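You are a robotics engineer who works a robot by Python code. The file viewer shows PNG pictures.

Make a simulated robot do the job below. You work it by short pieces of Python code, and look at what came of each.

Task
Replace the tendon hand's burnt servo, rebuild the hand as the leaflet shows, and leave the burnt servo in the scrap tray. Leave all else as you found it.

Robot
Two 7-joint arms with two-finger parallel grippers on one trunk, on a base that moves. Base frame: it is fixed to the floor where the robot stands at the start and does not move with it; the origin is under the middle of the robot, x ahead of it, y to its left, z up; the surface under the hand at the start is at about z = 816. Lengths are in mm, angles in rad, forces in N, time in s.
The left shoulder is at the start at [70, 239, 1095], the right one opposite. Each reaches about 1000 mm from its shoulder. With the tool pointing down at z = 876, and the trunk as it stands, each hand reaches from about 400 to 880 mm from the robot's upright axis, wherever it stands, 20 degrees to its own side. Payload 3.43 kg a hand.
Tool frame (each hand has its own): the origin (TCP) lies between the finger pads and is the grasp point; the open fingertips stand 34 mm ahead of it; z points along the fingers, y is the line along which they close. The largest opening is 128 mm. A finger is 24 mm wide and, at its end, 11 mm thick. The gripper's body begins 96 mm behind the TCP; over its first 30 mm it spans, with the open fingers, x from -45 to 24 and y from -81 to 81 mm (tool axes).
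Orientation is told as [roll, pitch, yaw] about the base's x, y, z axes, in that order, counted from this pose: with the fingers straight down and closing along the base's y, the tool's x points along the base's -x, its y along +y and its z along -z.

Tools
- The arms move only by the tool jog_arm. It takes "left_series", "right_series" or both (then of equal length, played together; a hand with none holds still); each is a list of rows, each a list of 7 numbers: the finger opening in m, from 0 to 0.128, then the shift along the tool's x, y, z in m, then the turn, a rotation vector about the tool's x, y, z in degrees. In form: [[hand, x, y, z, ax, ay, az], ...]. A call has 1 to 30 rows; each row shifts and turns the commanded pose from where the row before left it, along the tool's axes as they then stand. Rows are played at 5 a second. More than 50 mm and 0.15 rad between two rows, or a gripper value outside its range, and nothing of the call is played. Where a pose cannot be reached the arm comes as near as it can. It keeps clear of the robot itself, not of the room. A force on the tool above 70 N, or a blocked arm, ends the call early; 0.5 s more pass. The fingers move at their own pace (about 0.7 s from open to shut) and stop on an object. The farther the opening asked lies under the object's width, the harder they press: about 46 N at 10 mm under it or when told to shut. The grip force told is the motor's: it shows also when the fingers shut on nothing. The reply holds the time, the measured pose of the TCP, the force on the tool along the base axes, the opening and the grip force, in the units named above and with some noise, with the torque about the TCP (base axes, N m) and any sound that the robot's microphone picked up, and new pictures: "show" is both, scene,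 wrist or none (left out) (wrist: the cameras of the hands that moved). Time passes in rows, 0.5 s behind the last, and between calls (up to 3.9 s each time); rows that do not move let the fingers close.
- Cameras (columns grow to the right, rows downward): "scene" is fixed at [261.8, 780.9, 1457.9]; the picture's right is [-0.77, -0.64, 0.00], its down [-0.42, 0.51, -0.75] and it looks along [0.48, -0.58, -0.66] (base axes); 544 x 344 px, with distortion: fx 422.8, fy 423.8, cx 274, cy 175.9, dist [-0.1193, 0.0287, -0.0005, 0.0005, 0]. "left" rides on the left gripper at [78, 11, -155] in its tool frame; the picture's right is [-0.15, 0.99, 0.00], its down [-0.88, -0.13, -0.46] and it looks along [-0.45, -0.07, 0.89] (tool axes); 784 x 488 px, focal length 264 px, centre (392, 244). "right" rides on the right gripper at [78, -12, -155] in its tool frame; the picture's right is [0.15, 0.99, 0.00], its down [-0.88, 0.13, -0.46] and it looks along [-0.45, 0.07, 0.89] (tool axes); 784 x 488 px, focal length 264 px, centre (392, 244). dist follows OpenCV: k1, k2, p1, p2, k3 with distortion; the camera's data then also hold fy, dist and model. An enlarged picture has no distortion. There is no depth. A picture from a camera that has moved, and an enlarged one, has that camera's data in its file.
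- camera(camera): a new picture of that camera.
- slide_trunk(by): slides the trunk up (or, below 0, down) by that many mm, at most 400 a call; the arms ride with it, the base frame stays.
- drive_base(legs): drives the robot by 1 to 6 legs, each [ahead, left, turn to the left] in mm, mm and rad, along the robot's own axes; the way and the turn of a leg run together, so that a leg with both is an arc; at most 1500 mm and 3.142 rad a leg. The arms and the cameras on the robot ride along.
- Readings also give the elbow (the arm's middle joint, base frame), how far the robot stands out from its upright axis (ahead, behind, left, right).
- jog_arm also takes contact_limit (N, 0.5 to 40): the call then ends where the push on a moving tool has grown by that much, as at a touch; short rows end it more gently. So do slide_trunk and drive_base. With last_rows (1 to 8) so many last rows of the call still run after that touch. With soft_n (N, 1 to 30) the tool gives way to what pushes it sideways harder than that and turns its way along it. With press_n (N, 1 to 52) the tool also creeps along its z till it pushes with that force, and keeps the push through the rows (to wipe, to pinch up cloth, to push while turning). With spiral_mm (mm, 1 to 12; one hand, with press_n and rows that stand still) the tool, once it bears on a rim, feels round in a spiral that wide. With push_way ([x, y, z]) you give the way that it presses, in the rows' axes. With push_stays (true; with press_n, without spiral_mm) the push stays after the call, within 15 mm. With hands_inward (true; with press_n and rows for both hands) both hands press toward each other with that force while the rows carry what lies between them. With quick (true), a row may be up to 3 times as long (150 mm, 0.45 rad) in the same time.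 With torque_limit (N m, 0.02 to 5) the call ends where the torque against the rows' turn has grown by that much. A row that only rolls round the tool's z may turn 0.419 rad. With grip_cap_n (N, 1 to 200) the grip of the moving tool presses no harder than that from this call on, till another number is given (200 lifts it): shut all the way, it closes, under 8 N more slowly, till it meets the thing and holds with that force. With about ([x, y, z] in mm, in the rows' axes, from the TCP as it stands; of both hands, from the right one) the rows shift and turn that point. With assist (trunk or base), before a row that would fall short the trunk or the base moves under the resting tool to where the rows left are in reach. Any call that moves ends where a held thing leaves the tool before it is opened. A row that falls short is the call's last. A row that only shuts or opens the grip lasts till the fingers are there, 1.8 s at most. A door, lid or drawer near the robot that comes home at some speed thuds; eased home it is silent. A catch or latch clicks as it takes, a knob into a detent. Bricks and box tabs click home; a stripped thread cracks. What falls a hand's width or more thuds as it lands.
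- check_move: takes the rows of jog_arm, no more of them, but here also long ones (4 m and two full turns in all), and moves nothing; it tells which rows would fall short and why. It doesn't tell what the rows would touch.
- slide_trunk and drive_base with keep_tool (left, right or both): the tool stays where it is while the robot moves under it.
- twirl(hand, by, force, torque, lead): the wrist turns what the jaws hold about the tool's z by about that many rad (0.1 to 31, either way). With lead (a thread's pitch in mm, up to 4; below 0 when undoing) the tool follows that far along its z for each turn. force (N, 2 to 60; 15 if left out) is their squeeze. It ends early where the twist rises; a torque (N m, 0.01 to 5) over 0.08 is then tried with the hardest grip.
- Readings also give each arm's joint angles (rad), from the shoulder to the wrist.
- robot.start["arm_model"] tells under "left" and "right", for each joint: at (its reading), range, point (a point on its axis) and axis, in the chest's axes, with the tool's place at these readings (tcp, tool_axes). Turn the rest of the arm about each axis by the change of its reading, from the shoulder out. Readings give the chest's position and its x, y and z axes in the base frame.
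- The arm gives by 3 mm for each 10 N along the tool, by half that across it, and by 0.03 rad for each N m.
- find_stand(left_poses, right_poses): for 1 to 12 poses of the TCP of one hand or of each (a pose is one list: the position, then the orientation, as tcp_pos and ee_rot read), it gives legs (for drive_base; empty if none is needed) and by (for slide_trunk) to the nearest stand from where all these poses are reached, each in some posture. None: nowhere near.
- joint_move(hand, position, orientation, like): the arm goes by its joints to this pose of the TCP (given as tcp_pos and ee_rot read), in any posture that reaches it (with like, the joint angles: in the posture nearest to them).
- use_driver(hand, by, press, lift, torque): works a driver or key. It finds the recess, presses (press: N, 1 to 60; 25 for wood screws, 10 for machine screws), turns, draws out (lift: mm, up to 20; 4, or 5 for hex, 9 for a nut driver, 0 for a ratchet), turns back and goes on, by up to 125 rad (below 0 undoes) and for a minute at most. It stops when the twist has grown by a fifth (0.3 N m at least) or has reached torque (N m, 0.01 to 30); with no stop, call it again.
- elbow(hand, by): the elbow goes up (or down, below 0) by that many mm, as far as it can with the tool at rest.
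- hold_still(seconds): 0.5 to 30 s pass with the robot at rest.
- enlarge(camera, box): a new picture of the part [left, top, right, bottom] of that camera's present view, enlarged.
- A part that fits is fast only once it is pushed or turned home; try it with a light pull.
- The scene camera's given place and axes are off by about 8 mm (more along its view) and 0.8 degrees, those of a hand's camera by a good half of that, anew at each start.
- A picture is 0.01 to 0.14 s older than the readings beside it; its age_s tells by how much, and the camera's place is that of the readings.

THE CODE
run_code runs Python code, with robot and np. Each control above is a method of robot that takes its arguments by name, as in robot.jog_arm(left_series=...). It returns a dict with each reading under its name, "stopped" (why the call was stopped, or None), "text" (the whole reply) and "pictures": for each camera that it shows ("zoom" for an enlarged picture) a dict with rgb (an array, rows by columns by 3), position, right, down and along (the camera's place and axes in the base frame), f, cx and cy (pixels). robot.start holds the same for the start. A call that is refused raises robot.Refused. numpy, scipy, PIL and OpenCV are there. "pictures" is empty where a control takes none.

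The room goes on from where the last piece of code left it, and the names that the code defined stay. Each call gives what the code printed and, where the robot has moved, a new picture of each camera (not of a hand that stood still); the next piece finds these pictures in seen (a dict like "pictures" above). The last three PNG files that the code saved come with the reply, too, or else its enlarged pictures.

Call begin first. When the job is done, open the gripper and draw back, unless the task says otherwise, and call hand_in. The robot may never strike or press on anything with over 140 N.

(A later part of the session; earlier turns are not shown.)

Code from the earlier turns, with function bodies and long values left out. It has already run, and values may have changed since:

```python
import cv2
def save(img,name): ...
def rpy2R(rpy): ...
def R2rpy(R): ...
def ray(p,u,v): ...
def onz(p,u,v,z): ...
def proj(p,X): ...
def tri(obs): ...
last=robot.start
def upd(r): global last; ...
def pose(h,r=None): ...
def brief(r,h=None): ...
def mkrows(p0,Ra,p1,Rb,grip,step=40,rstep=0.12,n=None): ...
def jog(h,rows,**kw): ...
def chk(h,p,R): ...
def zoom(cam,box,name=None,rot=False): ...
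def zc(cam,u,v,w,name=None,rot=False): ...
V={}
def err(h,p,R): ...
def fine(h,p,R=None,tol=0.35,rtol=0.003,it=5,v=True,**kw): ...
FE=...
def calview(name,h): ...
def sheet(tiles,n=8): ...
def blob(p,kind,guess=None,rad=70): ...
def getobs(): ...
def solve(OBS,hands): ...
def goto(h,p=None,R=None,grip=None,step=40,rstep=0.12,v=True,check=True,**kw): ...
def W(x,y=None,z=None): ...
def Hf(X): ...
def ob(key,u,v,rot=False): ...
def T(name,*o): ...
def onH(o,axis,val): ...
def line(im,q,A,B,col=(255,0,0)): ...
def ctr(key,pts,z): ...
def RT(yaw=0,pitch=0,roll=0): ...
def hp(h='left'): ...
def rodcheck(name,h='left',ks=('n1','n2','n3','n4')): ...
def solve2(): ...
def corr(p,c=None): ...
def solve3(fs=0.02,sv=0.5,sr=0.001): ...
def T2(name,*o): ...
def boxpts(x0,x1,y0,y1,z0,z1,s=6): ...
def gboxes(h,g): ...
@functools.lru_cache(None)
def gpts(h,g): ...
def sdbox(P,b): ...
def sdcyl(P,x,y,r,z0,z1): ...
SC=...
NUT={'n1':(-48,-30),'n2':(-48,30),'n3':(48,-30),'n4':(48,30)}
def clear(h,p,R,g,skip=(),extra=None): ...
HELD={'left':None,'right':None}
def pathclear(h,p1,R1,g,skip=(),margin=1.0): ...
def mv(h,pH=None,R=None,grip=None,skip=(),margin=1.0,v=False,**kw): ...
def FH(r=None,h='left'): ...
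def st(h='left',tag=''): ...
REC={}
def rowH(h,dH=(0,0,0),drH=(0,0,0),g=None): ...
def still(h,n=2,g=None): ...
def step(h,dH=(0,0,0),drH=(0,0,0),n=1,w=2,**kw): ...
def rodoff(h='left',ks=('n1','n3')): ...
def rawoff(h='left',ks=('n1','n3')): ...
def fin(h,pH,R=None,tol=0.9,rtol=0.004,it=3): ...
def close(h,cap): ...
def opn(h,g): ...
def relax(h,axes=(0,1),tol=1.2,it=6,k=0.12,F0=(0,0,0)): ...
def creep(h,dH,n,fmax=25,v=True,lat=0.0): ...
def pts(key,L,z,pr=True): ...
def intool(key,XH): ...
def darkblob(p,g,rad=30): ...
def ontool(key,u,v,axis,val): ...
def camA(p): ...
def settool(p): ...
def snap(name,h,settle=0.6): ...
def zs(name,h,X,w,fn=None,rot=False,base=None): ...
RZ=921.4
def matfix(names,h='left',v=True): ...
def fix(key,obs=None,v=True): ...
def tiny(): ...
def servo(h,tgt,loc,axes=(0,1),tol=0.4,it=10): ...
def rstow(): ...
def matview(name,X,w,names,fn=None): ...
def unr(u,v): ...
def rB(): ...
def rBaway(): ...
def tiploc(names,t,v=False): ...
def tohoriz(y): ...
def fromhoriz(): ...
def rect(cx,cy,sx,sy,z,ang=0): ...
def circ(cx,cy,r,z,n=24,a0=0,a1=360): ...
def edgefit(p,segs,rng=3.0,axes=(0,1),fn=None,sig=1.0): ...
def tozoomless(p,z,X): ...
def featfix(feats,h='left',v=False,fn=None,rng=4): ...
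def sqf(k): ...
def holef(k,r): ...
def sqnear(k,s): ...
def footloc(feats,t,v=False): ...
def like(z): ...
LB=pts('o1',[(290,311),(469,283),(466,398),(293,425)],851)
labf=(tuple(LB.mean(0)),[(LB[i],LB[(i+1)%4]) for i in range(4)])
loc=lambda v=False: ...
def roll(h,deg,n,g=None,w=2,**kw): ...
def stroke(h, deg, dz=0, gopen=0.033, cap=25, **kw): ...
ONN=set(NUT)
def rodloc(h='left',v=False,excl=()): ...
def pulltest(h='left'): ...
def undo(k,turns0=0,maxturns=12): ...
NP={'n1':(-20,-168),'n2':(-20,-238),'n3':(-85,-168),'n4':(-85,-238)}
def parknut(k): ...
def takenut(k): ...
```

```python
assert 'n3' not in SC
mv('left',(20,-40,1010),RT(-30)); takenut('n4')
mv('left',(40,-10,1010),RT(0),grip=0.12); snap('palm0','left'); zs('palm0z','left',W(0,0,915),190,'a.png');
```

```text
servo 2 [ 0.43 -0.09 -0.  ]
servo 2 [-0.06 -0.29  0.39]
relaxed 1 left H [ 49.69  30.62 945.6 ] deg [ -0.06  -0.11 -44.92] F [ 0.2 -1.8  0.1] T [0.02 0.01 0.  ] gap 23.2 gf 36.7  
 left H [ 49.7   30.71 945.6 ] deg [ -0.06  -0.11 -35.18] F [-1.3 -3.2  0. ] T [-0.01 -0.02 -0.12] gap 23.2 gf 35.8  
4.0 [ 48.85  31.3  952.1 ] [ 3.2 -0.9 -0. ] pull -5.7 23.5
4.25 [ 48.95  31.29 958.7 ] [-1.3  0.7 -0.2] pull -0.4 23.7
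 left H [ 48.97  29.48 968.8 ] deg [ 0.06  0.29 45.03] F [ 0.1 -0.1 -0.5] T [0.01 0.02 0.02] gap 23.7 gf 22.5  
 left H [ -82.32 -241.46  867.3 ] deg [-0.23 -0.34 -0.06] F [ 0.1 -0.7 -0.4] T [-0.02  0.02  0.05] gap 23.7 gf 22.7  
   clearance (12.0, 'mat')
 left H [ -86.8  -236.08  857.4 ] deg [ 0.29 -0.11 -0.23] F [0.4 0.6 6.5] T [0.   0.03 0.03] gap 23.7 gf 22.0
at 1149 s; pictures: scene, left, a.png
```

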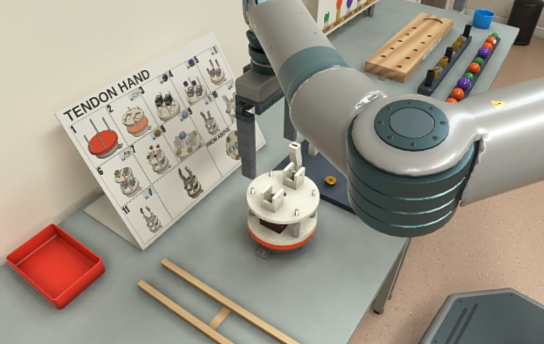

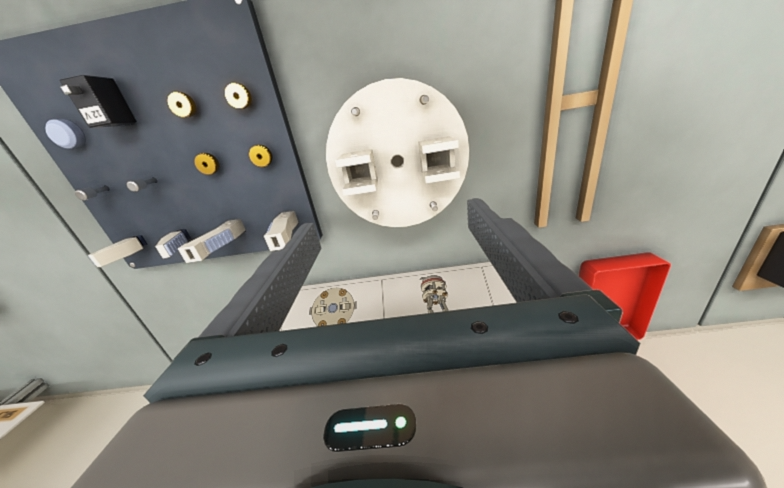

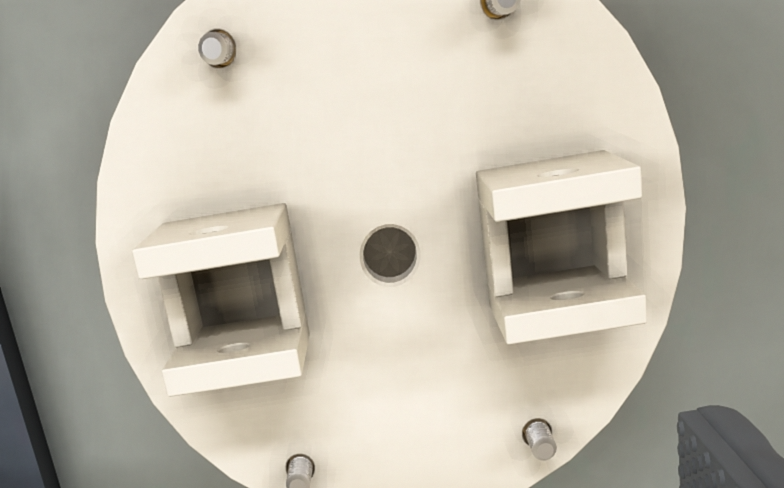

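```python
fix('palm0z',[(FE['n1'],np.array([212,48.])),(FE['n4'],np.array([544,447.]))])
pts('palm0z',[(134,251),(275,226),(279,257),(139,279)],943.2); pts('palm0z',[(493,192),(640,166),(641,198),(496,221)],943.2); pts('palm0z',[(163,370),(298,348),(301,376),(169,396)],943.2); pts('palm0z',[(505,316),(645,294),(646,323),(508,344)],943.2)
pts('palm0z',[(389,254),(361,256),(216,48),(538,432),(300,467)],908.3)
pts('palm0',[(536,226),(547,226),(578,222),(589,221),(560,0),(571,0),(619,0),(632,0),(563,102),(596,97)],816)
mv('left',(0,0,990),RT(0),grip=0.116); fin('left',(0,0,985),RT(0))
def bareloc(ks=('n1','n2','n3','n4'),v=False,fn=None):
    return featfix([((*NUT[k],RZ),circ(*NUT[k],1.95,RZ,12)) for k in ks],v=v,fn=fn,rng=3)
bareloc(v=True,fn='a.png');
```

```text
fix palm0z 2 rms 0.03 true tcp [  36.66  -11.79 1009.66] deg [-0.01 -0.07  0.07]
palm0z [[-14.3, -50.7], [-14.7, -21.7], [-8.6, -22.1], [-8.8, -51.1]] ctr [-11.6  -36.42 943.2 ]
palm0z [[-14.3, 21.9], [-14.6, 50.7], [-8.7, 50.6], [-8.8, 21.9]] ctr [-11.61  36.29 943.2 ]
palm0z [[10.3, -50.8], [10.1, -21.7], [16.1, -22.1], [16.0, -50.9]] ctr [ 13.16 -36.37 943.2 ]
palm0z [[10.2, 21.9], [10.2, 50.7], [16.2, 50.6], [16.1, 21.9]] ctr [ 13.16  36.27 943.2 ]
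palm0z [[0.1, -0.3], [-0.5, -6.8], [-48.0, -30.8], [48.6, 30.3], [48.6, -30.3]] ctr [  9.76  -7.59 908.3 ]
palm0 [[135.6, 185.4], [138.0, 201.1], [138.4, 244.4], [139.2, 259.7], [-116.4, 186.6], [-114.6, 197.6], [-107.2, 245.8], [-105.2, 258.9], [-21.5, 202.2], [-20.9, 239.5]] ctr [  6.54 222.12 816.  ]
  feat (-48, -30, 921.4) [-2.34  0.45  0.  ] q 2.21
  feat (-48, 30, 921.4) [-2.58 -1.92  0.  ] q 2.35
  feat (48, -30, 921.4) [ 0.87 -0.87  0.  ] q 1.88
  feat (48, 30, 921.4) [ 0.84 -0.9   0.  ] q 1.68
fix mf 4 rms 0.99 true tcp [  2.52   0.17 982.64] deg [ 0.01  0.8  -0.27]
at 1152 s; pictures: scene, left, a.png
```

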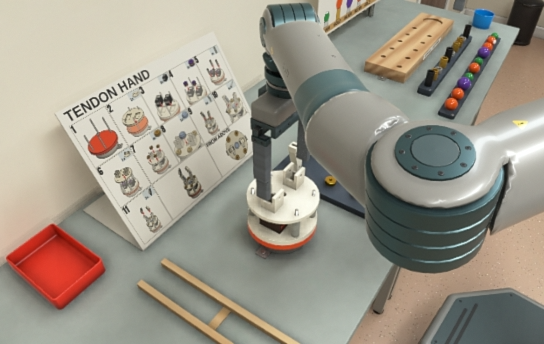

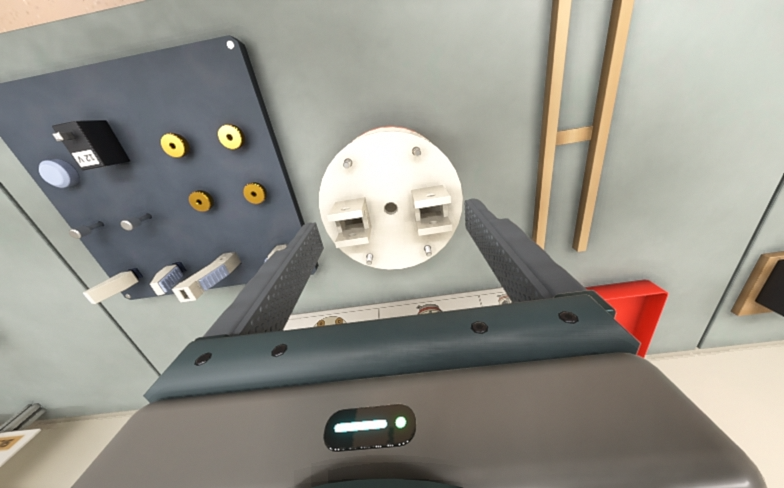

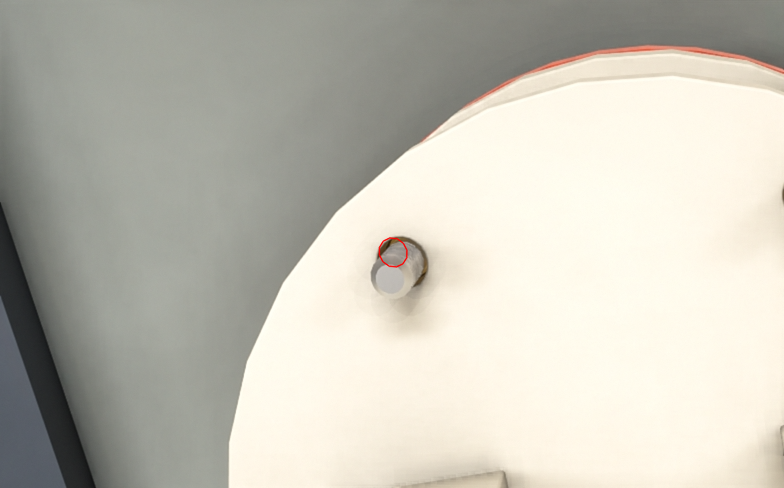

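```python
ctrf=((0,0,908.3),circ(0,0,6.3,908.3))
loc=lambda v=False,fn=None: featfix([ctrf],v=v,fn=fn)
servo('left',(0,0,0),loc,tol=0.8)
step('left',(0,0,-35),n=2,contact_limit=3); st(); servo('left',(0,0,948),loc,axes=(0,1,2),tol=0.8)
close('left',40); relax('left',(0,1,2),tol=1.5,k=0.25); loc(True,'a.png')
REC['palm_home']=(pose('left'),Hf(V['mf']['tcp']),V['mf']['R'].copy())
like(zs('palm_g','left',W(-10,0,915),200,'b.png'))
creep('left',(0,0,2),10,fmax=10,lat=0.2)
zs('o1','scene',W(0,0,900),110,'c.png');
```

```text
servo 1 [ 0.57 -0.01 -0.  ]
 left H [ -0.83   0.25 949.5 ] deg [ 0.17  0.17 -0.23] F [0.4 0.  0.1] T [-0.03 -0.03 -0.01] gap 115.7 gf 0.0  
servo 2 [0.43 0.23 0.44]
relaxed 0 left H [  0.08   0.36 947.7 ] deg [ 0.06  0.17 -0.23] F [-0.2  0.3 -0.1] T [-0.01 -0.01  0.  ] gap 100.9 gf 36.9  
  feat (0, 0, 908.3) [0.89 0.41 0.  ] q 4.76
fix mf 1 rms 0.00 true tcp [ -0.65  -0.07 947.46] deg [ 0.05  0.11 -0.15]
[  0.19   0.45 947.5 ] [ 0.3  0.6 -1.3] 100.9  
[  0.45   0.02 950.5 ] [ 0.3  0.  -1.6] 100.9  
[ -1.32   0.4  952.7 ] [ 0.9  0.1 -2.2] 100.9  
[ -1.12   0.38 954.8 ] [ 0.7 -0.2 -1.2] 100.9  
[ -0.47  -0.08 957.3 ] [ 0.5 -0.1 -1.4] 100.9  
[ -0.08  -1.23 959.2 ] [ 0.   0.2 -0.9] 100.9  
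[ -0.32   0.4  961.7 ] [-0.3  0.2 -1.4] 100.9  
[ -1.31   0.5  962.8 ] [ 0.3  0.  -1.6] 100.9  
[ -0.4    0.61 965.4 ] [-0.3 -0.1 -1. ] 100.9  
[ -1.28   0.8  968.5 ] [ 0.1  0.4 -1.2] 100.9
at 1168 s; pictures: scene, left, a.png, b.png, c.png
```

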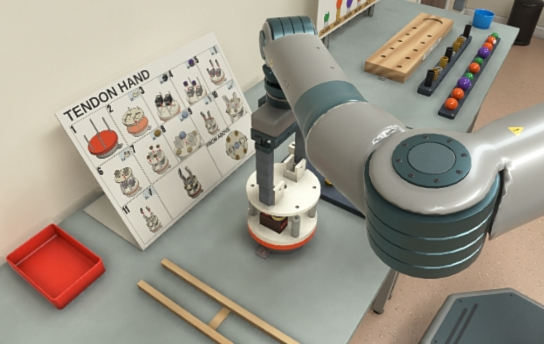

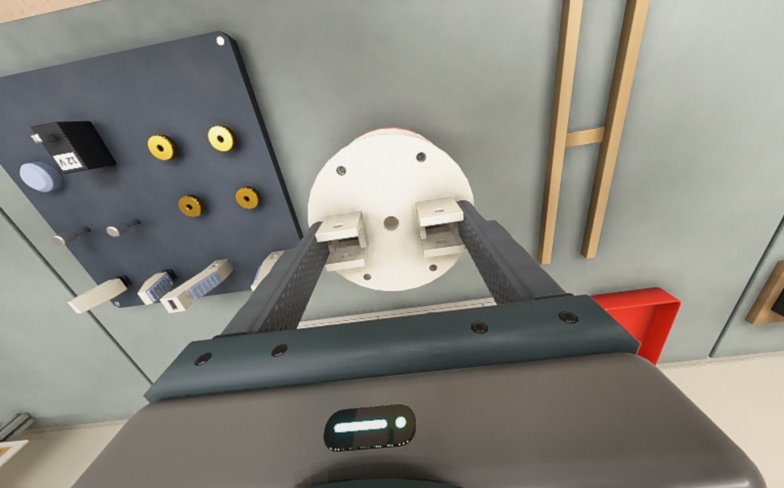

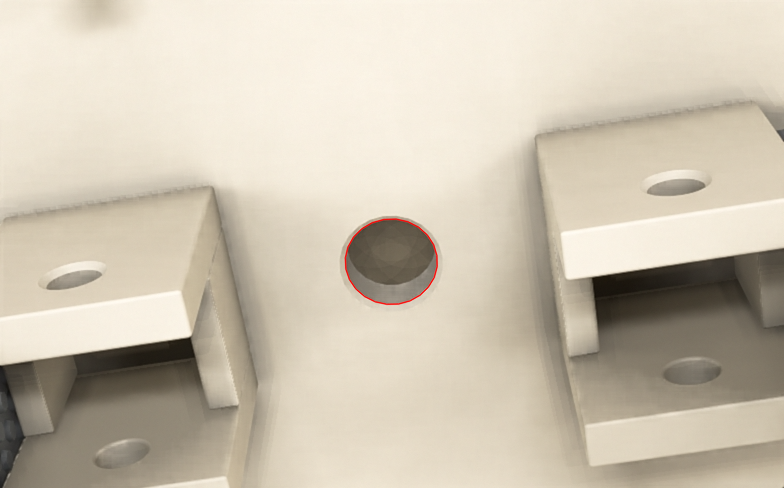

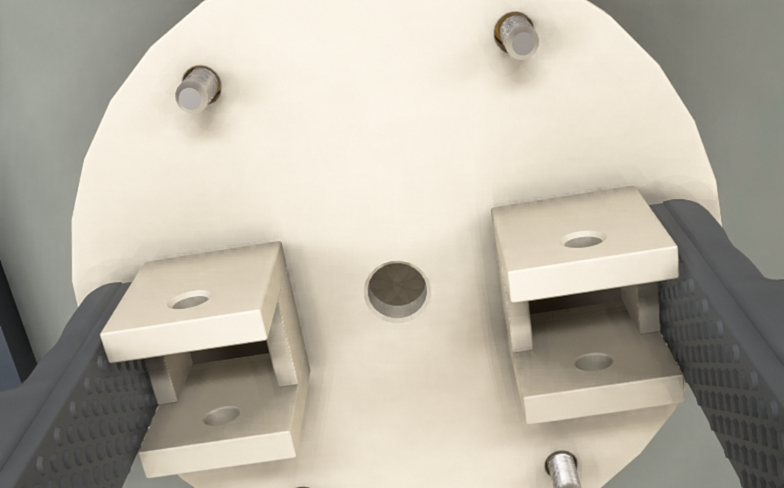

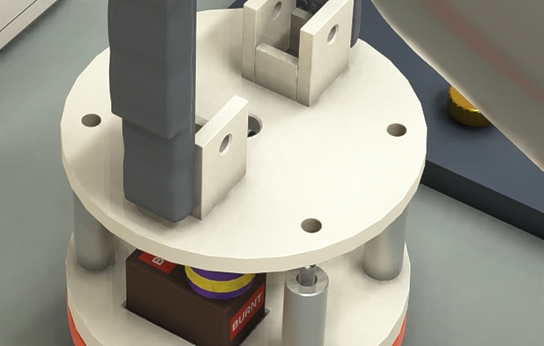

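```python
for k in ('palm','clevL','clevR'): del SC[k]
def cylpts(r,z0,z1):
    t=np.linspace(0,2*np.pi,48,endpoint=False); return np.vstack([np.c_[rr*np.cos(t),rr*np.sin(t),np.full(48,z)] for rr in np.arange(r,0,-8) for z in (z0,z1)])
HELD['left']=cylpts(68,39,47.5)
step('left',(0,0,25)); mv('left',(-50,222,990),RT(0),v=True); mv('left',(-50,222,880),RT(0),v=True); fin('left',(-50,222,876),RT(0))
creep('left',(0,0,-2),16,fmax=2.5,v=False); st()
zs('o1','scene',W(-50,222,820),130,'a.png');
```

```text
left H [-47.94 220.73 987.1 ] deg [ 0.11 -0.23  0.11] F [-0.9  0.4 -0.8] T [-0.02 -0.01 -0.01] gap 100.9 gf 37.2  
   clearance (23.4, 'rodn2')
 left H [-54.18 221.66 881.9 ] deg [-0.06  0.    0.17] F [-0.4 -0.6 -1.3] T [ 0.04 -0.    0.02] gap 100.9 gf 37.2  
   clearance (10.5, 'rack')
 left H [-49.19 223.27 861.2 ] deg [0.11 0.   0.23] F [0.6 0.6 2.8] T [ 0.13 -0.14  0.01] gap 100.9 gf 36.8
at 1180 s; pictures: scene, left, a.png
```

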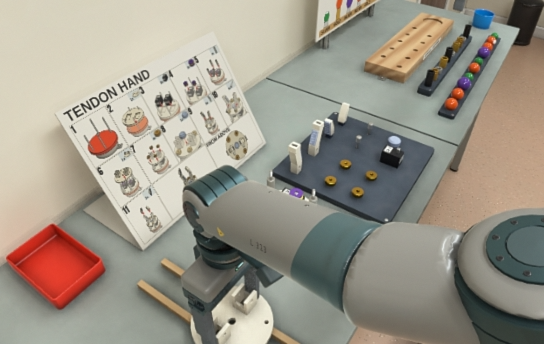

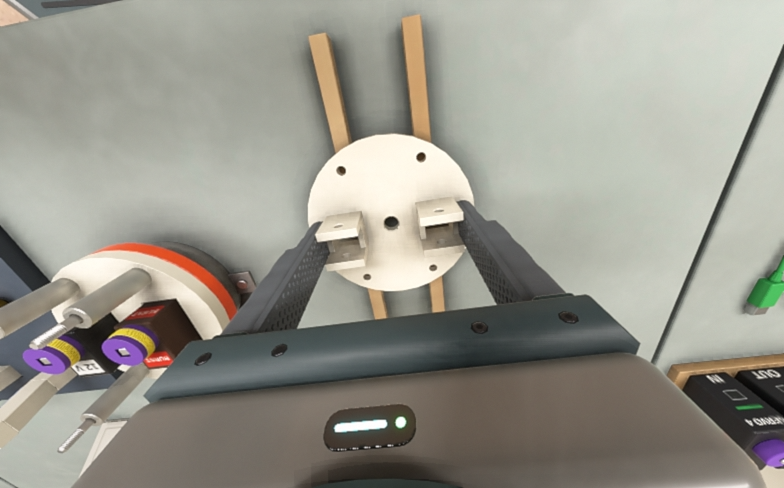

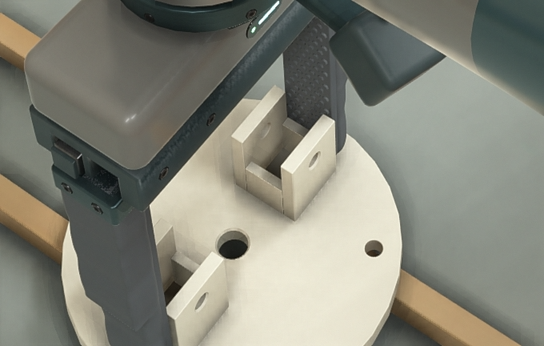

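```python
REC['palm_park']=hp()[0]; opn('left',0.118); HELD['left']=None; step('left',(0,0,70),n=2)
SC['palmp']=('c',(-50,222,69,814,823)); SC['clevp']=('b',(-66,-34,171,273,822,858))
mv('left',(0,150,1000),RT(0),grip=0.10); mv('left',(60,0,975),RT(0),v=True)
snap('open0','left'); zs('open0z','left',W(0,0,880),200,'a.png'); zs('open0L','left',W(-5,30,885),131,'b.png');
```

```text
left H [ 56.64  -3.86 971.  ] deg [ 0.29  0.   -0.11] F [0.9 0.4 0.2] T [-0.01  0.01  0.03] gap 99.9 gf 0.1  
   clearance (23.3, 'rodn3')
at 1186 s; pictures: scene, left, a.png, b.png
```

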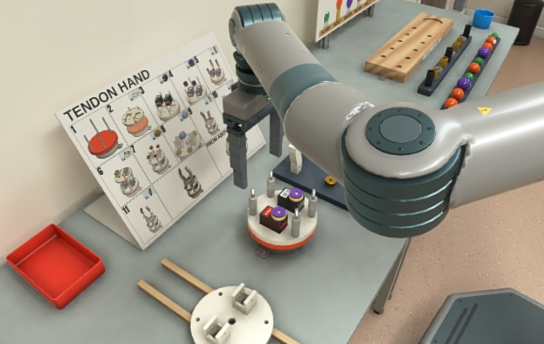

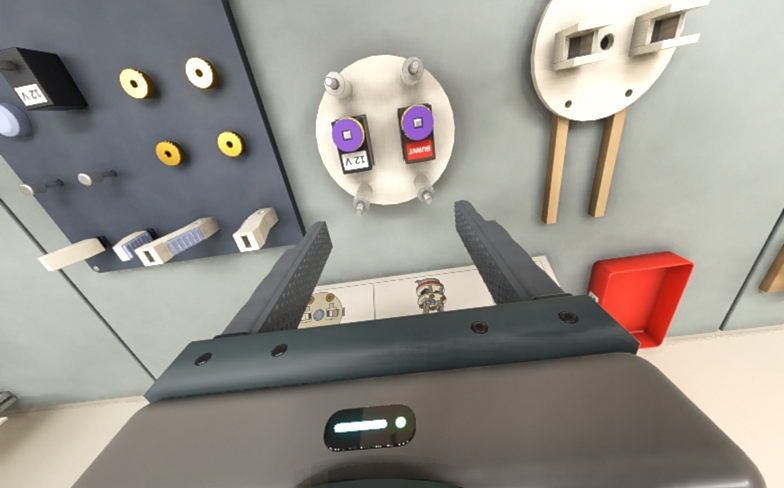

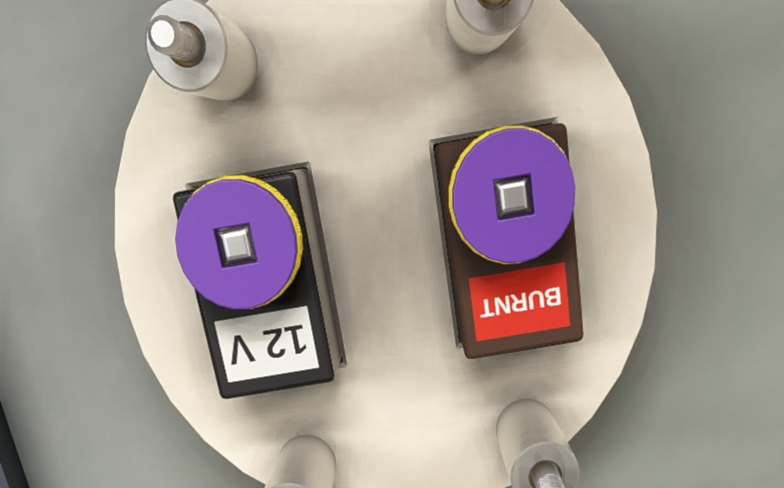

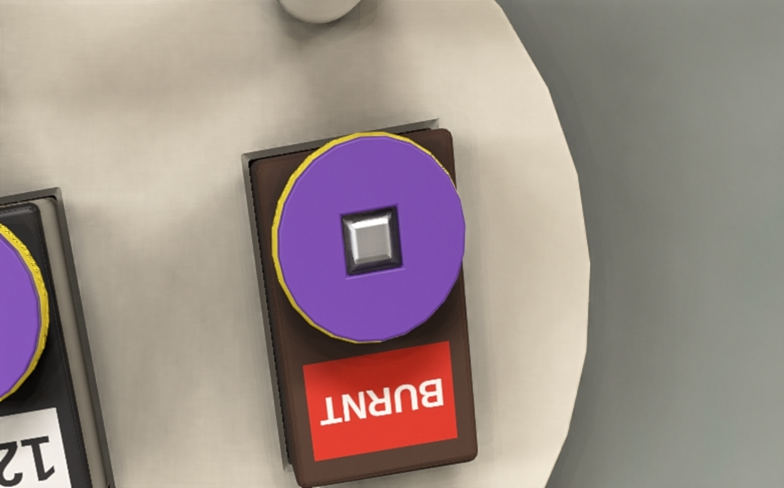

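```python
def tipfit(z,k,rng=3.2):
    q=corr(z); g=cv2.GaussianBlur(z['rgb'].astype(np.float32).mean(2),(0,0),0.7)
    gm=np.hypot(cv2.Sobel(g,cv2.CV_32F,1,0),cv2.Sobel(g,cv2.CV_32F,0,1))/8
    c=np.array([*NUT[k],RZ]); U0=proj(q,W(c))-0.5; J=np.stack([proj(q,W(c+e))-0.5-U0 for e in np.eye(3)[:2]])
    t=np.arange(-rng,rng+.01,0.08); S=np.stack(np.meshgrid(t,t),-1).reshape(-1,2)
    a=np.linspace(0,2*np.pi,24,endpoint=False); ring=np.c_[np.cos(a),np.sin(a)]
    def samp(im,off): UU=(U0+(S[:,None]+off[None])@J).astype(np.float32); return cv2.remap(im,UU[...,0],UU[...,1],cv2.INTER_LINEAR)
    inner=samp(g,np.vstack([ring*1.45,ring[::2]*0.8])); outer=samp(g,ring*2.35)
    sc=np.sqrt(np.abs(outer-inner.mean(1,keepdims=True))).mean(1)/(inner.std(1)+2.0)
    i=sc.argmax(); good=sc>sc[i]*0.9; good&=np.linalg.norm(S-S[i],axis=1)<0.6
    return np.r_[S[good].mean(0),0],sc[i]
def bareloc(ks=('n1','n2','n3','n4'),v=False,fn=None,h='left'):
    p=snap('mf',h,0); obs=[]; tiles=[]
    for k in ks:
        c=np.array([*NUT[k],RZ]); u,v_=proj(p,W(c))
        if not(20<u<764 and 12<v_<300): continue
        z=zs('tmp2',h,W(c),131,base=p); d,sc=tipfit(z,k)
        if v: print('  rod',k,d.round(2),'q %.2f'%sc)
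        if fn:
            im=z['rgb'].copy(); uv=proj(corr(z),W(c+d))
            for a,b in circ(*(c+d)[:2],1.95,RZ,12): line(im,corr(z),W(a),W(b))
            tiles.append(cv2.resize(cv2.getRectSubPix(im,(80,80),(float(uv[0]),float(uv[1]))),None,fx=2,fy=2))
        if sc>0.8: obs.append((W(c),tozoomless(p,z,W(c+d))))
    if fn: save(np.hstack(tiles),fn)
    if not obs: raise RuntimeError('no rods')
    fix('mf',obs,v); return Hf(p['tcp'])
bareloc(v=True,fn='a.png'); like(V['open0z']); like(V['open0L'])
SZ=880.6
GL=pts('open0z',[(214,321),(308,306),(319,369),(227,382)],SZ)
pts('open0L',[(303,366),(449,341),(457,437),(314,461)],SZ); pts('open0L',[(249,160),(451,126),(479,459),(298,490)],SZ)
pts('open0L',[(241,153),(439,120),(286,470)],854.3); pts('open0L',[(341,214),(397,205),(402,267),(347,275)],894.4);pts('open0L',[(277,240),(465,228),(372,136),(378,340)],894.4)
pts('open0z',[(215,228),(251,222),(256,262),(220,267)],894.4);
```

```text
rod n1 [ 1.28 -0.6   0.  ] q 3.55
  rod n2 [ 1.34 -0.73  0.  ] q 2.22
  rod n3 [ 1.3  -0.76  0.  ] q 2.13
  rod n4 [ 1.45 -0.76  0.  ] q 1.72
fix mf 4 rms 0.05 true tcp [ 56.84  -3.49 972.3 ] deg [ 0.08 -0.08 -0.1 ]
open0z [[4.7, -41.1], [4.9, -18.8], [19.3, -19.1], [18.8, -41.4]] ctr [ 11.95 -30.08 880.6 ]
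open0L [[4.9, 18.9], [4.9, 40.9], [18.8, 40.8], [18.9, 18.7]] ctr [ 11.86  29.83 880.6 ]
open0L [[-23.6, 15.0], [-23.3, 43.7], [22.6, 43.9], [22.8, 15.7]] ctr [ -0.4   29.57 880.6 ]
open0L [[-24.7, 14.4], [-24.4, 45.5], [24.0, 14.7]] ctr [ -8.37  24.87 854.3 ]
open0L [[-15.2, 26.1], [-15.1, 33.8], [-7.3, 33.6], [-7.4, 26.0]] ctr [-11.23  29.87 894.4 ]
open0L [[-13.3, 17.0], [-10.8, 42.7], [-23.9, 31.3], [1.6, 29.3]] ctr [-11.59  30.08 894.4 ]
open0z [[-15.2, -33.5], [-15.1, -25.7], [-7.3, -26.4], [-7.5, -34.3]] ctr [-11.28 -29.98 894.4 ]
at 1186 s; pictures: a.png
```

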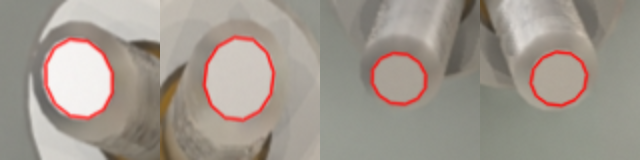

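```python
glabf=(tuple(GL.mean(0).round(2)),rect(11.9,-30.08,14.1,22.2,SZ))
SC['servoL']=('b',(-23,23,16,44,853,880.6)); SC['servoR']=('b',(-23,23,-44,-16,853,880.6)); SC['spoolL']=('c',(-11,30,13,880,894.5)); SC['spoolR']=('c',(-11,-30,13,880,894.5))
mv('left',(-11,30,965),RT(0),grip=0.038); fin('left',(-11,30,945),RT(0))
loc=lambda v=False: bareloc(('n1','n2'),v=v)
servo('left',(-11,30,0),loc,tol=0.8)
mv('left',(-11,30,921),RT(0),contact_limit=3,v=True); servo('left',(-11,30,917.3),loc,axes=(0,1,2),tol=0.7)
close('left',25); relax('left',(0,1,2),tol=1.5,k=0.25); REC['spool_home']=(pose('left'),loc(True),V['mf']['R'].copy())
like(zs('spool_g','left',W(-11,30,890),131,'a.png'))
creep('left',(0,0,2),10,fmax=18,lat=0.2)
zs('o1','scene',W(-11,30,895),91,'c.png');
```

```text
servo 0 [ 0.68  0.4  -0.  ]
 left H [-10.55  31.29 921.1 ] deg [0.   0.11 0.23] F [ 0.3 -0.2  0.4] T [-0.   -0.01  0.  ] gap 38.1 gf 0.1  
   clearance (6.0, 'spoolL')
servo 1 [ 0.2  -0.18 -0.59]
relaxed 0 left H [ -9.03  30.43 916.2 ] deg [0.06 0.34 0.34] F [0.  0.2 0.7] T [ 0.01  0.01 -0.01] gap 24.6 gf 22.7  
  rod n1 [-0.12  1.77  0.  ] q 2.44
  rod n2 [0.04 1.51 0.  ] q 1.18
fix mf 2 rms 0.02 true tcp [-10.58  29.62 917.14] deg [-0.08  0.3   0.35]
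[-10.05  30.34 919.  ] [ 0.2  0.5 -0.3] 24.6  
[ -9.18  28.94 920.7 ] [-0.1  0.  -0.3] 24.6  
[ -8.24  29.35 921.6 ] [-0.3  0.5  0.3] 24.6  
[ -8.98  28.92 923.  ] [-0.5  0.5  0. ] 24.6  
[ -9.61  29.69 926.1 ] [-0.4  0.1 -0.1] 24.6  
[-10.71  28.8  927.6 ] [-0.3  0.3  0.1] 24.6  
[ -9.17  28.04 929.8 ] [0.1 0.2 0. ] 24.6  
[ -8.56  29.18 932.4 ] [-0.  -0.1 -0.3] 24.6  
[ -9.2   28.74 932.2 ] [-0.3  0.3  0.1] 24.6  
[ -8.91  27.71 935.4 ] [ 0.2 -0.3  0.2] 24.6
at 1201 s; pictures: scene, left, a.png, c.png
```

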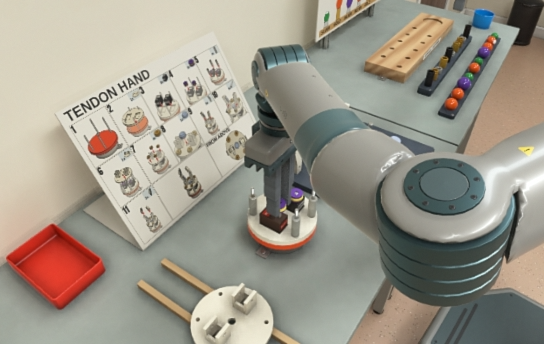

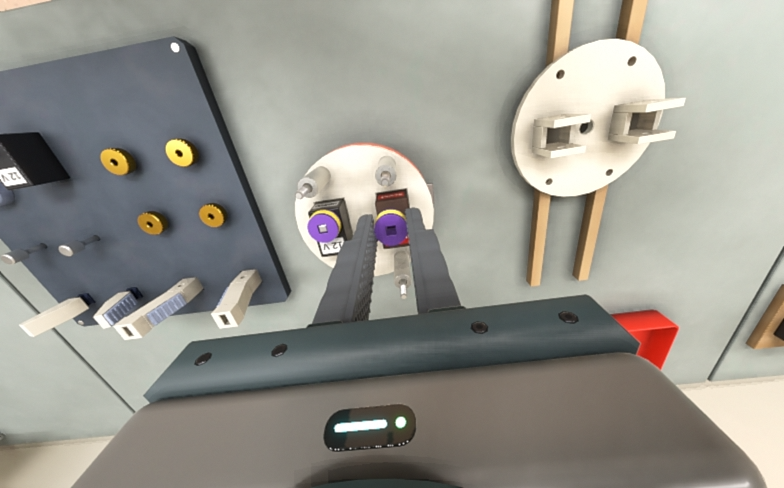

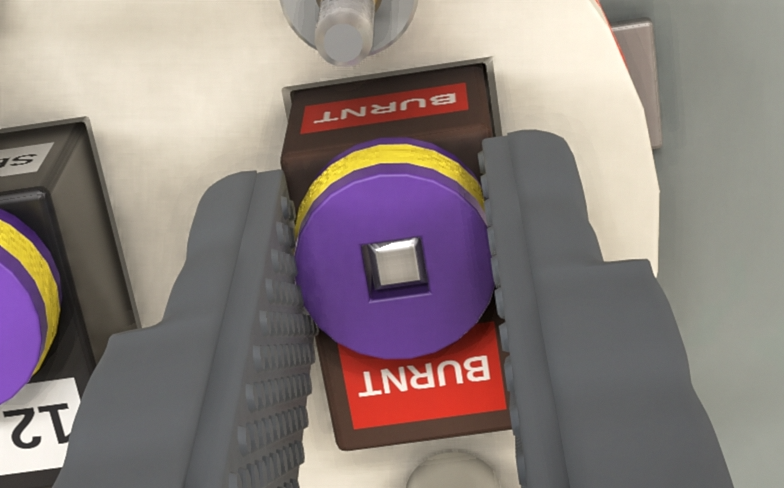

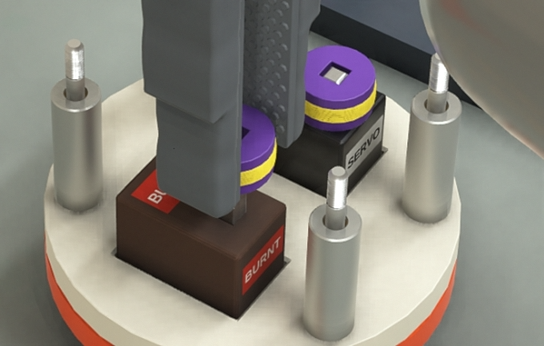

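```python
del SC['spoolL']; HELD['left']=boxpts(-13,13,-13,13,22,37)
step('left',(0,0,45)); mv('left',(-140,-175,980),RT(0),v=True); mv('left',(-140,-175,866),RT(0)); fin('left',(-140,-175,860),RT(0))
creep('left',(0,0,-1.5),12,fmax=2.5,v=False); st(); step('left',(0,0,0.5)); REC['spool_park']=hp()[0]
opn('left',0.040); HELD['left']=None; step('left',(0,0,45)); SC['spoolp']=('c',(-140,-175,14,816,832))
zs('o1','left',W(-140,-175,830),131,'a.png')
mv('left',(-100,-120,985),RT(0)); mv('left',(0,30,975),RT(0),grip=0.040); fin('left',(0,30,940),RT(0))
servo('left',(0,29.7,0),loc,tol=0.8)
mv('left',(0,30,900),RT(0),contact_limit=3,v=True); servo('left',(0,29.7,896),loc,axes=(0,1,2),tol=0.7)
close('left',35); relax('left',(0,1,2),tol=1.5,k=0.25); REC['servo_home']=(pose('left'),loc(True),V['mf']['R'].copy())
like(zs('servo_g','left',W(-5,30,875),131,'b.png'))
creep('left',(0,0,2),10,fmax=22,lat=0.2)
zs('o1','scene',W(0,30,875),91,'c.png');
```

```text
left H [-140.59 -174.75  978.3 ] deg [ 0.06  0.06 -0.17] F [-0.4 -0.3  0.3] T [-0.04  0.    0.  ] gap 24.6 gf 22.9  
   clearance (23.2, 'rodn1')
 left H [-139.61 -174.95  852.3 ] deg [ 0.11 -0.06  0.  ] F [0.2 0.9 5.8] T [ 0.03  0.07 -0.01] gap 24.6 gf 22.7  
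servo 1 [ 0.29  0.74 -0.  ]
 left H [  0.89  31.14 899.3 ] deg [-0.17 -0.23  0.06] F [0.3 0.7 0.9] T [0.   0.01 0.  ] gap 39.7 gf 0.2  
   clearance (5.5, 'servoL')
servo 2 [-0.41 -0.38  0.33]
relaxed 0 left H [  2.65  30.66 894.9 ] deg [-0.11  0.   -0.11] F [-0.7  0.8  0.6] T [ 0.03  0.03 -0.03] gap 27.2 gf 31.7  
  rod n1 [1.13 0.35 0.  ] q 2.20
  rod n2 [ 1.3 -0.1  0. ] q 1.11
fix mf 2 rms 0.03 true tcp [  1.01  29.94 895.63] deg [-0.04 -0.03  0.02]
[  1.82  29.44 896.2 ] [ 0.   1.  -1.1] 27.2  
[  1.09  28.2  898.  ] [ 0.8  3.1 -1.6] 27.2  
[  1.56  28.86 899.9 ] [ 1.7  2.2 -1.7] 27.2  
[  1.1  28.3 902.1] [ 0.1 -0.2 -0.4] 27.2  
[  0.58  29.06 904.6 ] [-0.1  0.4 -0.7] 27.2  
[  1.33  30.49 906.9 ] [-0.   0.1 -0.6] 27.2  
[  0.78  29.04 908.7 ] [-0.2  0.3 -0.6] 27.2  
[  2.26  30.8  912.  ] [-0.3  0.1 -0.7] 27.2  
[  2.03  29.51 912.6 ] [ 0.2 -0.5 -0.6] 27.2  
[  1.34  30.59 914.6 ] [ 0.3 -0.1 -0.8] 27.2
at 1236 s; pictures: scene, left, a.png, b.png, c.png
```

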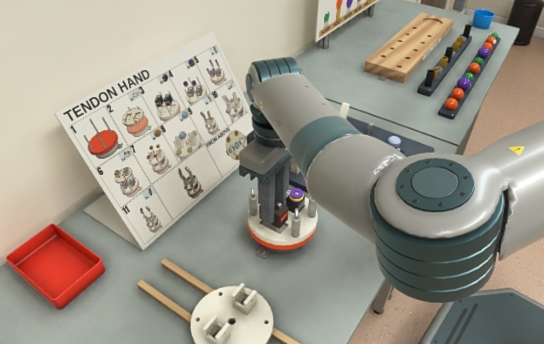

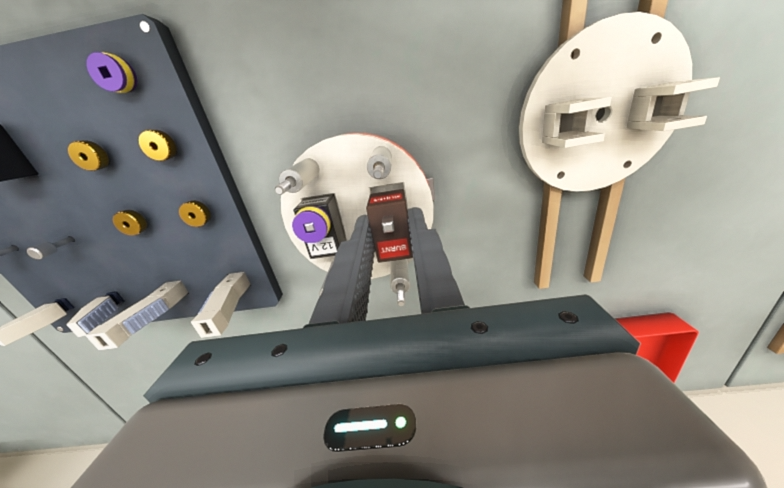

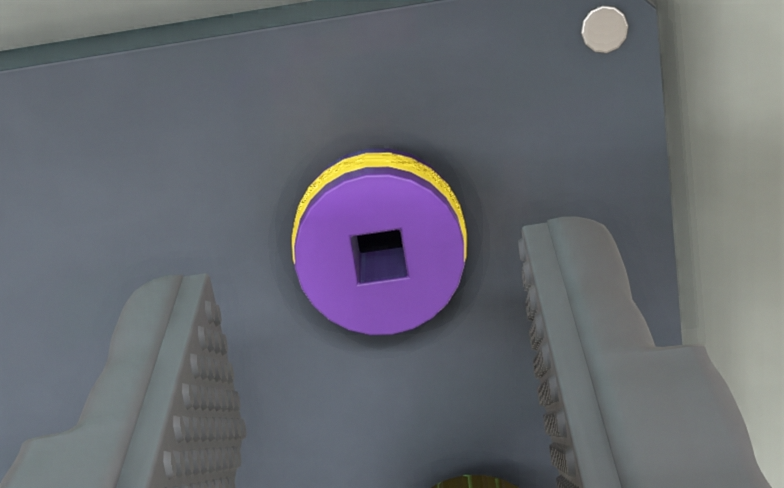

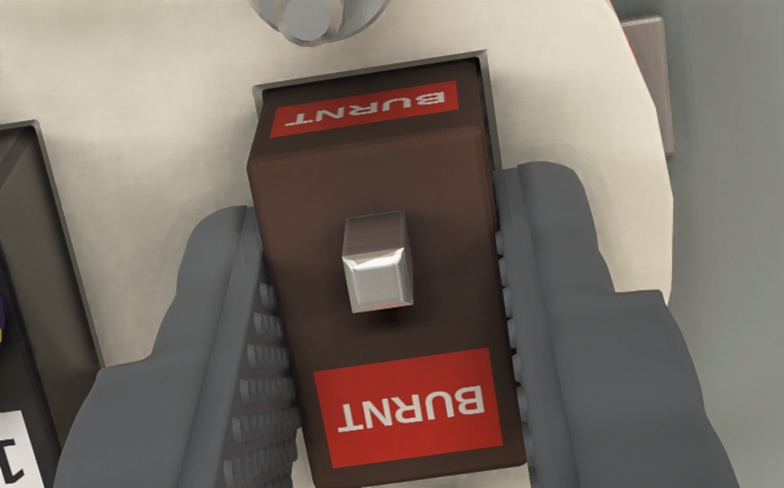

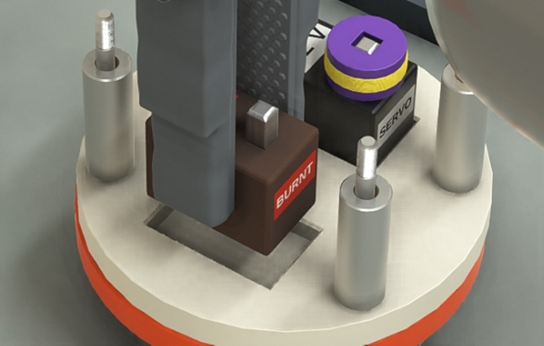

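```python
del SC['servoL']; HELD['left']=boxpts(-23,23,-14,14,0,50)
step('left',(0,0,45),n=2); step('left',(0,0,30)); mv('left',(-140,-245,985),RT(0),v=True); mv('left',(-140,-245,880),RT(0),v=True); fin('left',(-140,-245,873),RT(0))
creep('left',(0,0,-1.5),12,fmax=2.5,v=False); st(); step('left',(0,0,0.5)); REC['burnt_park']=hp()[0]
opn('left',0.042); HELD['left']=None; step('left',(0,0,50),n=2); SC['burntp']=('b',(-164,-116,-260,-230,816,864))
mv('left',(-100,-319,915),RT(0),v=True)
loc2=lambda v=False,fn=None: featfix([labf],v=v,fn=fn)
tgt=LB.mean(0)-[11.9,0,0]; print(tgt)
servo('left',tgt,loc2,tol=0.8); step('left',(0,0,-45),n=2,contact_limit=3); st()
servo('left',(tgt[0],tgt[1],866.5),loc2,axes=(0,1,2),tol=0.7); loc2(True,'a.png')
close('left',35); relax('left',(0,1,2),tol=1.5,k=0.25)
step('left',(0,0,30),n=2,w=3); st(); del SC['newservo']; HELD['left']=boxpts(-23,23,-14,14,0,50)
z=zs('new_in','left',pose('left')[0]+[0,0,-18],131,'b.png')
print(np.array([ontool('servo_g',u,v,2,15) for u,v in [(314,372),(489,348),(503,444),(333,467)]]))
```

```text
left H [-138.92 -245.58  983.8 ] deg [ 0.17 -0.17  0.06] F [-0.8  0.4  0. ] T [-0.03  0.03  0.01] gap 27.2 gf 31.5  
   clearance (17.5, 'rodn1')
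 left H [-141.58 -242.99  881.4 ] deg [ 0.11 -0.17  0.06] F [-0.2  0.4 -1.3] T [ 0.03 -0.01 -0.01] gap 27.2 gf 31.1  
   clearance (14.0, 'mat')
 left H [-139.4  -244.32  864.8 ] deg [-0.06 -0.11  0.  ] F [-1.3 -0.2  4.1] T [-0.09 -0.    0.02] gap 27.2 gf 31.5  
 left H [-100.2  -318.75  914.5 ] deg [-0.06 -0.17  0.06] F [0.7 0.3 0.2] T [ 0.    0.   -0.05] gap 42.8 gf 0.1  
   clearance (14.2, 'burntp')
[-101.067 -320.74   851.   ]
servo 2 [-0.35 -0.07 -0.  ]
 left H [-100.33 -319.04  870.4 ] deg [-0.17 -0.17 -0.06] F [0.4 0.1 0.1] T [ 0.01 -0.02  0.01] gap 42.8 gf 0.1  
servo 9 [ 1.46  0.26 -0.45]
  feat (np.float64(-89.1671306783407), np.float64(-320.73984394923536), np.float64(851.0)) [0.08 1.43 0.  ] q 7.21
fix mf 1 rms 0.01 true tcp [-101.79 -320.2   867.87] deg [-0.21 -0.2  -0.06]
relaxed 0 left H [-100.35 -318.23  867.2 ] deg [-0.06 -0.06  0.06] F [-0.  -0.3  0. ] T [ 0.05 -0.01 -0.03] gap 27.7 gf 31.6  
 left H [-100.38 -318.53  895.7 ] deg [-0.06 -0.06 -0.06] F [-0.5 -0.  -0.3] T [ 0.04 -0.01  0.01] gap 27.7 gf 31.8  
[[ -4.292 -10.99   15.   ]
 [ -4.39   11.058  15.   ]
 [-18.185  11.047  15.   ]
 [-18.148 -11.041  15.   ]]
at 1268 s; pictures: scene, left, a.png, b.png
```

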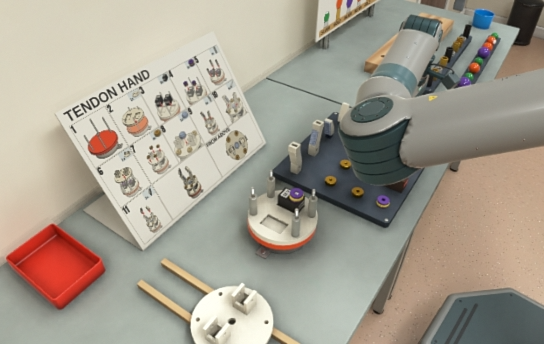

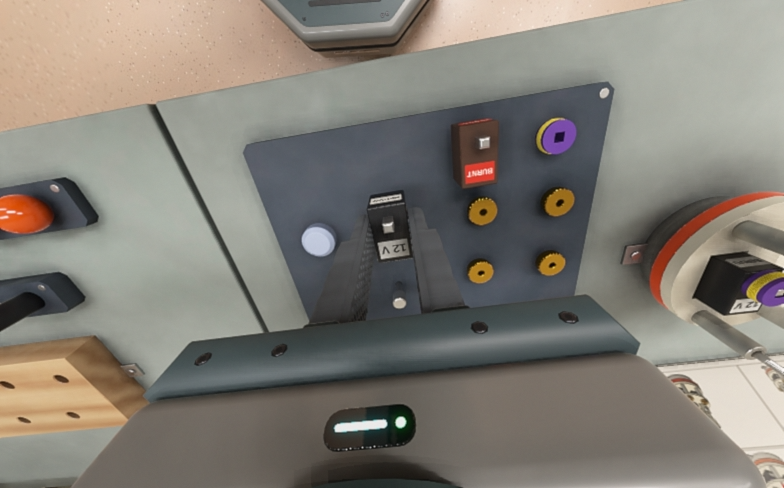

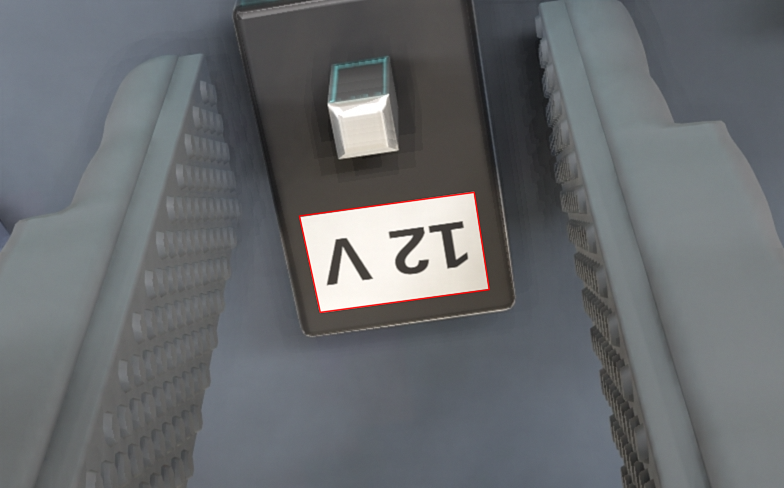

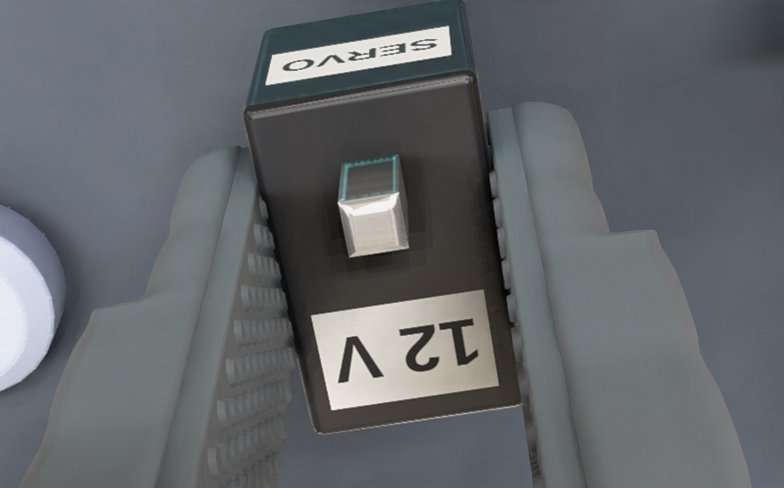

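```python
L=np.array([ontool('new_in',u,v,2,16.3) for u,v in [(310,315),(484,289),(499,386),(330,409)]]); print(L)
bot=L.mean(0)+[11.9,0,34]; print(bot)
step('left',(0,0,45),n=2); step('left',(0,0,45),n=2); mv('left',(0,30,985),RT(0),v=True); fin('left',(0,30,950),RT(0))
def ploc(t,ks=('n1','n2'),v=False):
    bareloc(ks,v=v); p=V['mf']; return Hf(p['tcp']+p['R']@np.array(t,float))
loc=lambda v=False: ploc(bot,v=v)
servo('left',(0,30,0),loc,tol=0.8); mv('left',(hp()[0][0],hp()[0][1],910),RT(0),contact_limit=3,v=True); servo('left',(0,30,0),loc); print(loc(True))
zs('o1','left',W(-5,30,875),131,'a.png')
creep('left',(0,0,-1.5),14,fmax=3.5,lat=0.2); print(loc(True))
zs('o1','left',W(-5,30,875),131,'b.png');
```

```text
[[ -5.304 -10.998  16.3  ]
 [ -5.106  11.142  16.3  ]
 [-19.174  11.243  16.3  ]
 [-19.159 -10.89   16.3  ]]
[-0.286  0.124 50.3  ]
 left H [  2.27  26.88 983.4 ] deg [-0.06 -0.06  0.06] F [-0.6  0.3 -0.6] T [0.01 0.02 0.04] gap 27.6 gf 31.5  
   clearance (14.5, 'rodn1')
servo 0 [ 0.1   0.06 -0.  ]
 left H [  1.27  29.89 910.7 ] deg [ 0.29 -0.11  0.11] F [-0.   0.5 -0.2] T [-0.03  0.01  0.03] gap 27.6 gf 31.4  
   clearance (6.5, 'base')
servo 2 [ 0.32 -0.02 -0.  ]
  rod n1 [0.83 1.55 0.  ] q 2.35
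  rod n2 [0.84 1.3  0.  ] q 1.12
fix mf 2 rms 0.01 true tcp [ -0.73  29.55 911.33] deg [ 0.37 -0.16  0.11]
[ -0.305  30.003 861.033]
[  0.11  28.4  907.8 ] [-0.  -0.2 -0.4] 27.6  
[  0.56  29.86 906.9 ] [ 0.5  0.2 -0.4] 27.6  
[  0.06  29.92 905.4 ] [-0.7 -0.3 -0.7] 27.6  
[  0.72  30.45 904.6 ] [ 0.3  0.  -0.8] 27.6  
[ -0.06  31.74 902.4 ] [-0.4  0.   0.5] 27.6  
[  0.04  31.73 902.1 ] [-2.7  0.5  4. ] 27.6  
  rod n1 [0.25 0.52 0.  ] q 2.31
  rod n2 [0.2  0.57 0.  ] q 1.13
fix mf 2 rms 0.01 true tcp [ -0.59  29.51 904.04] deg [ 0.23 -0.12  0.12]
[ -0.201  29.834 853.739]
at 1283 s; pictures: scene, left, a.png, b.png
```

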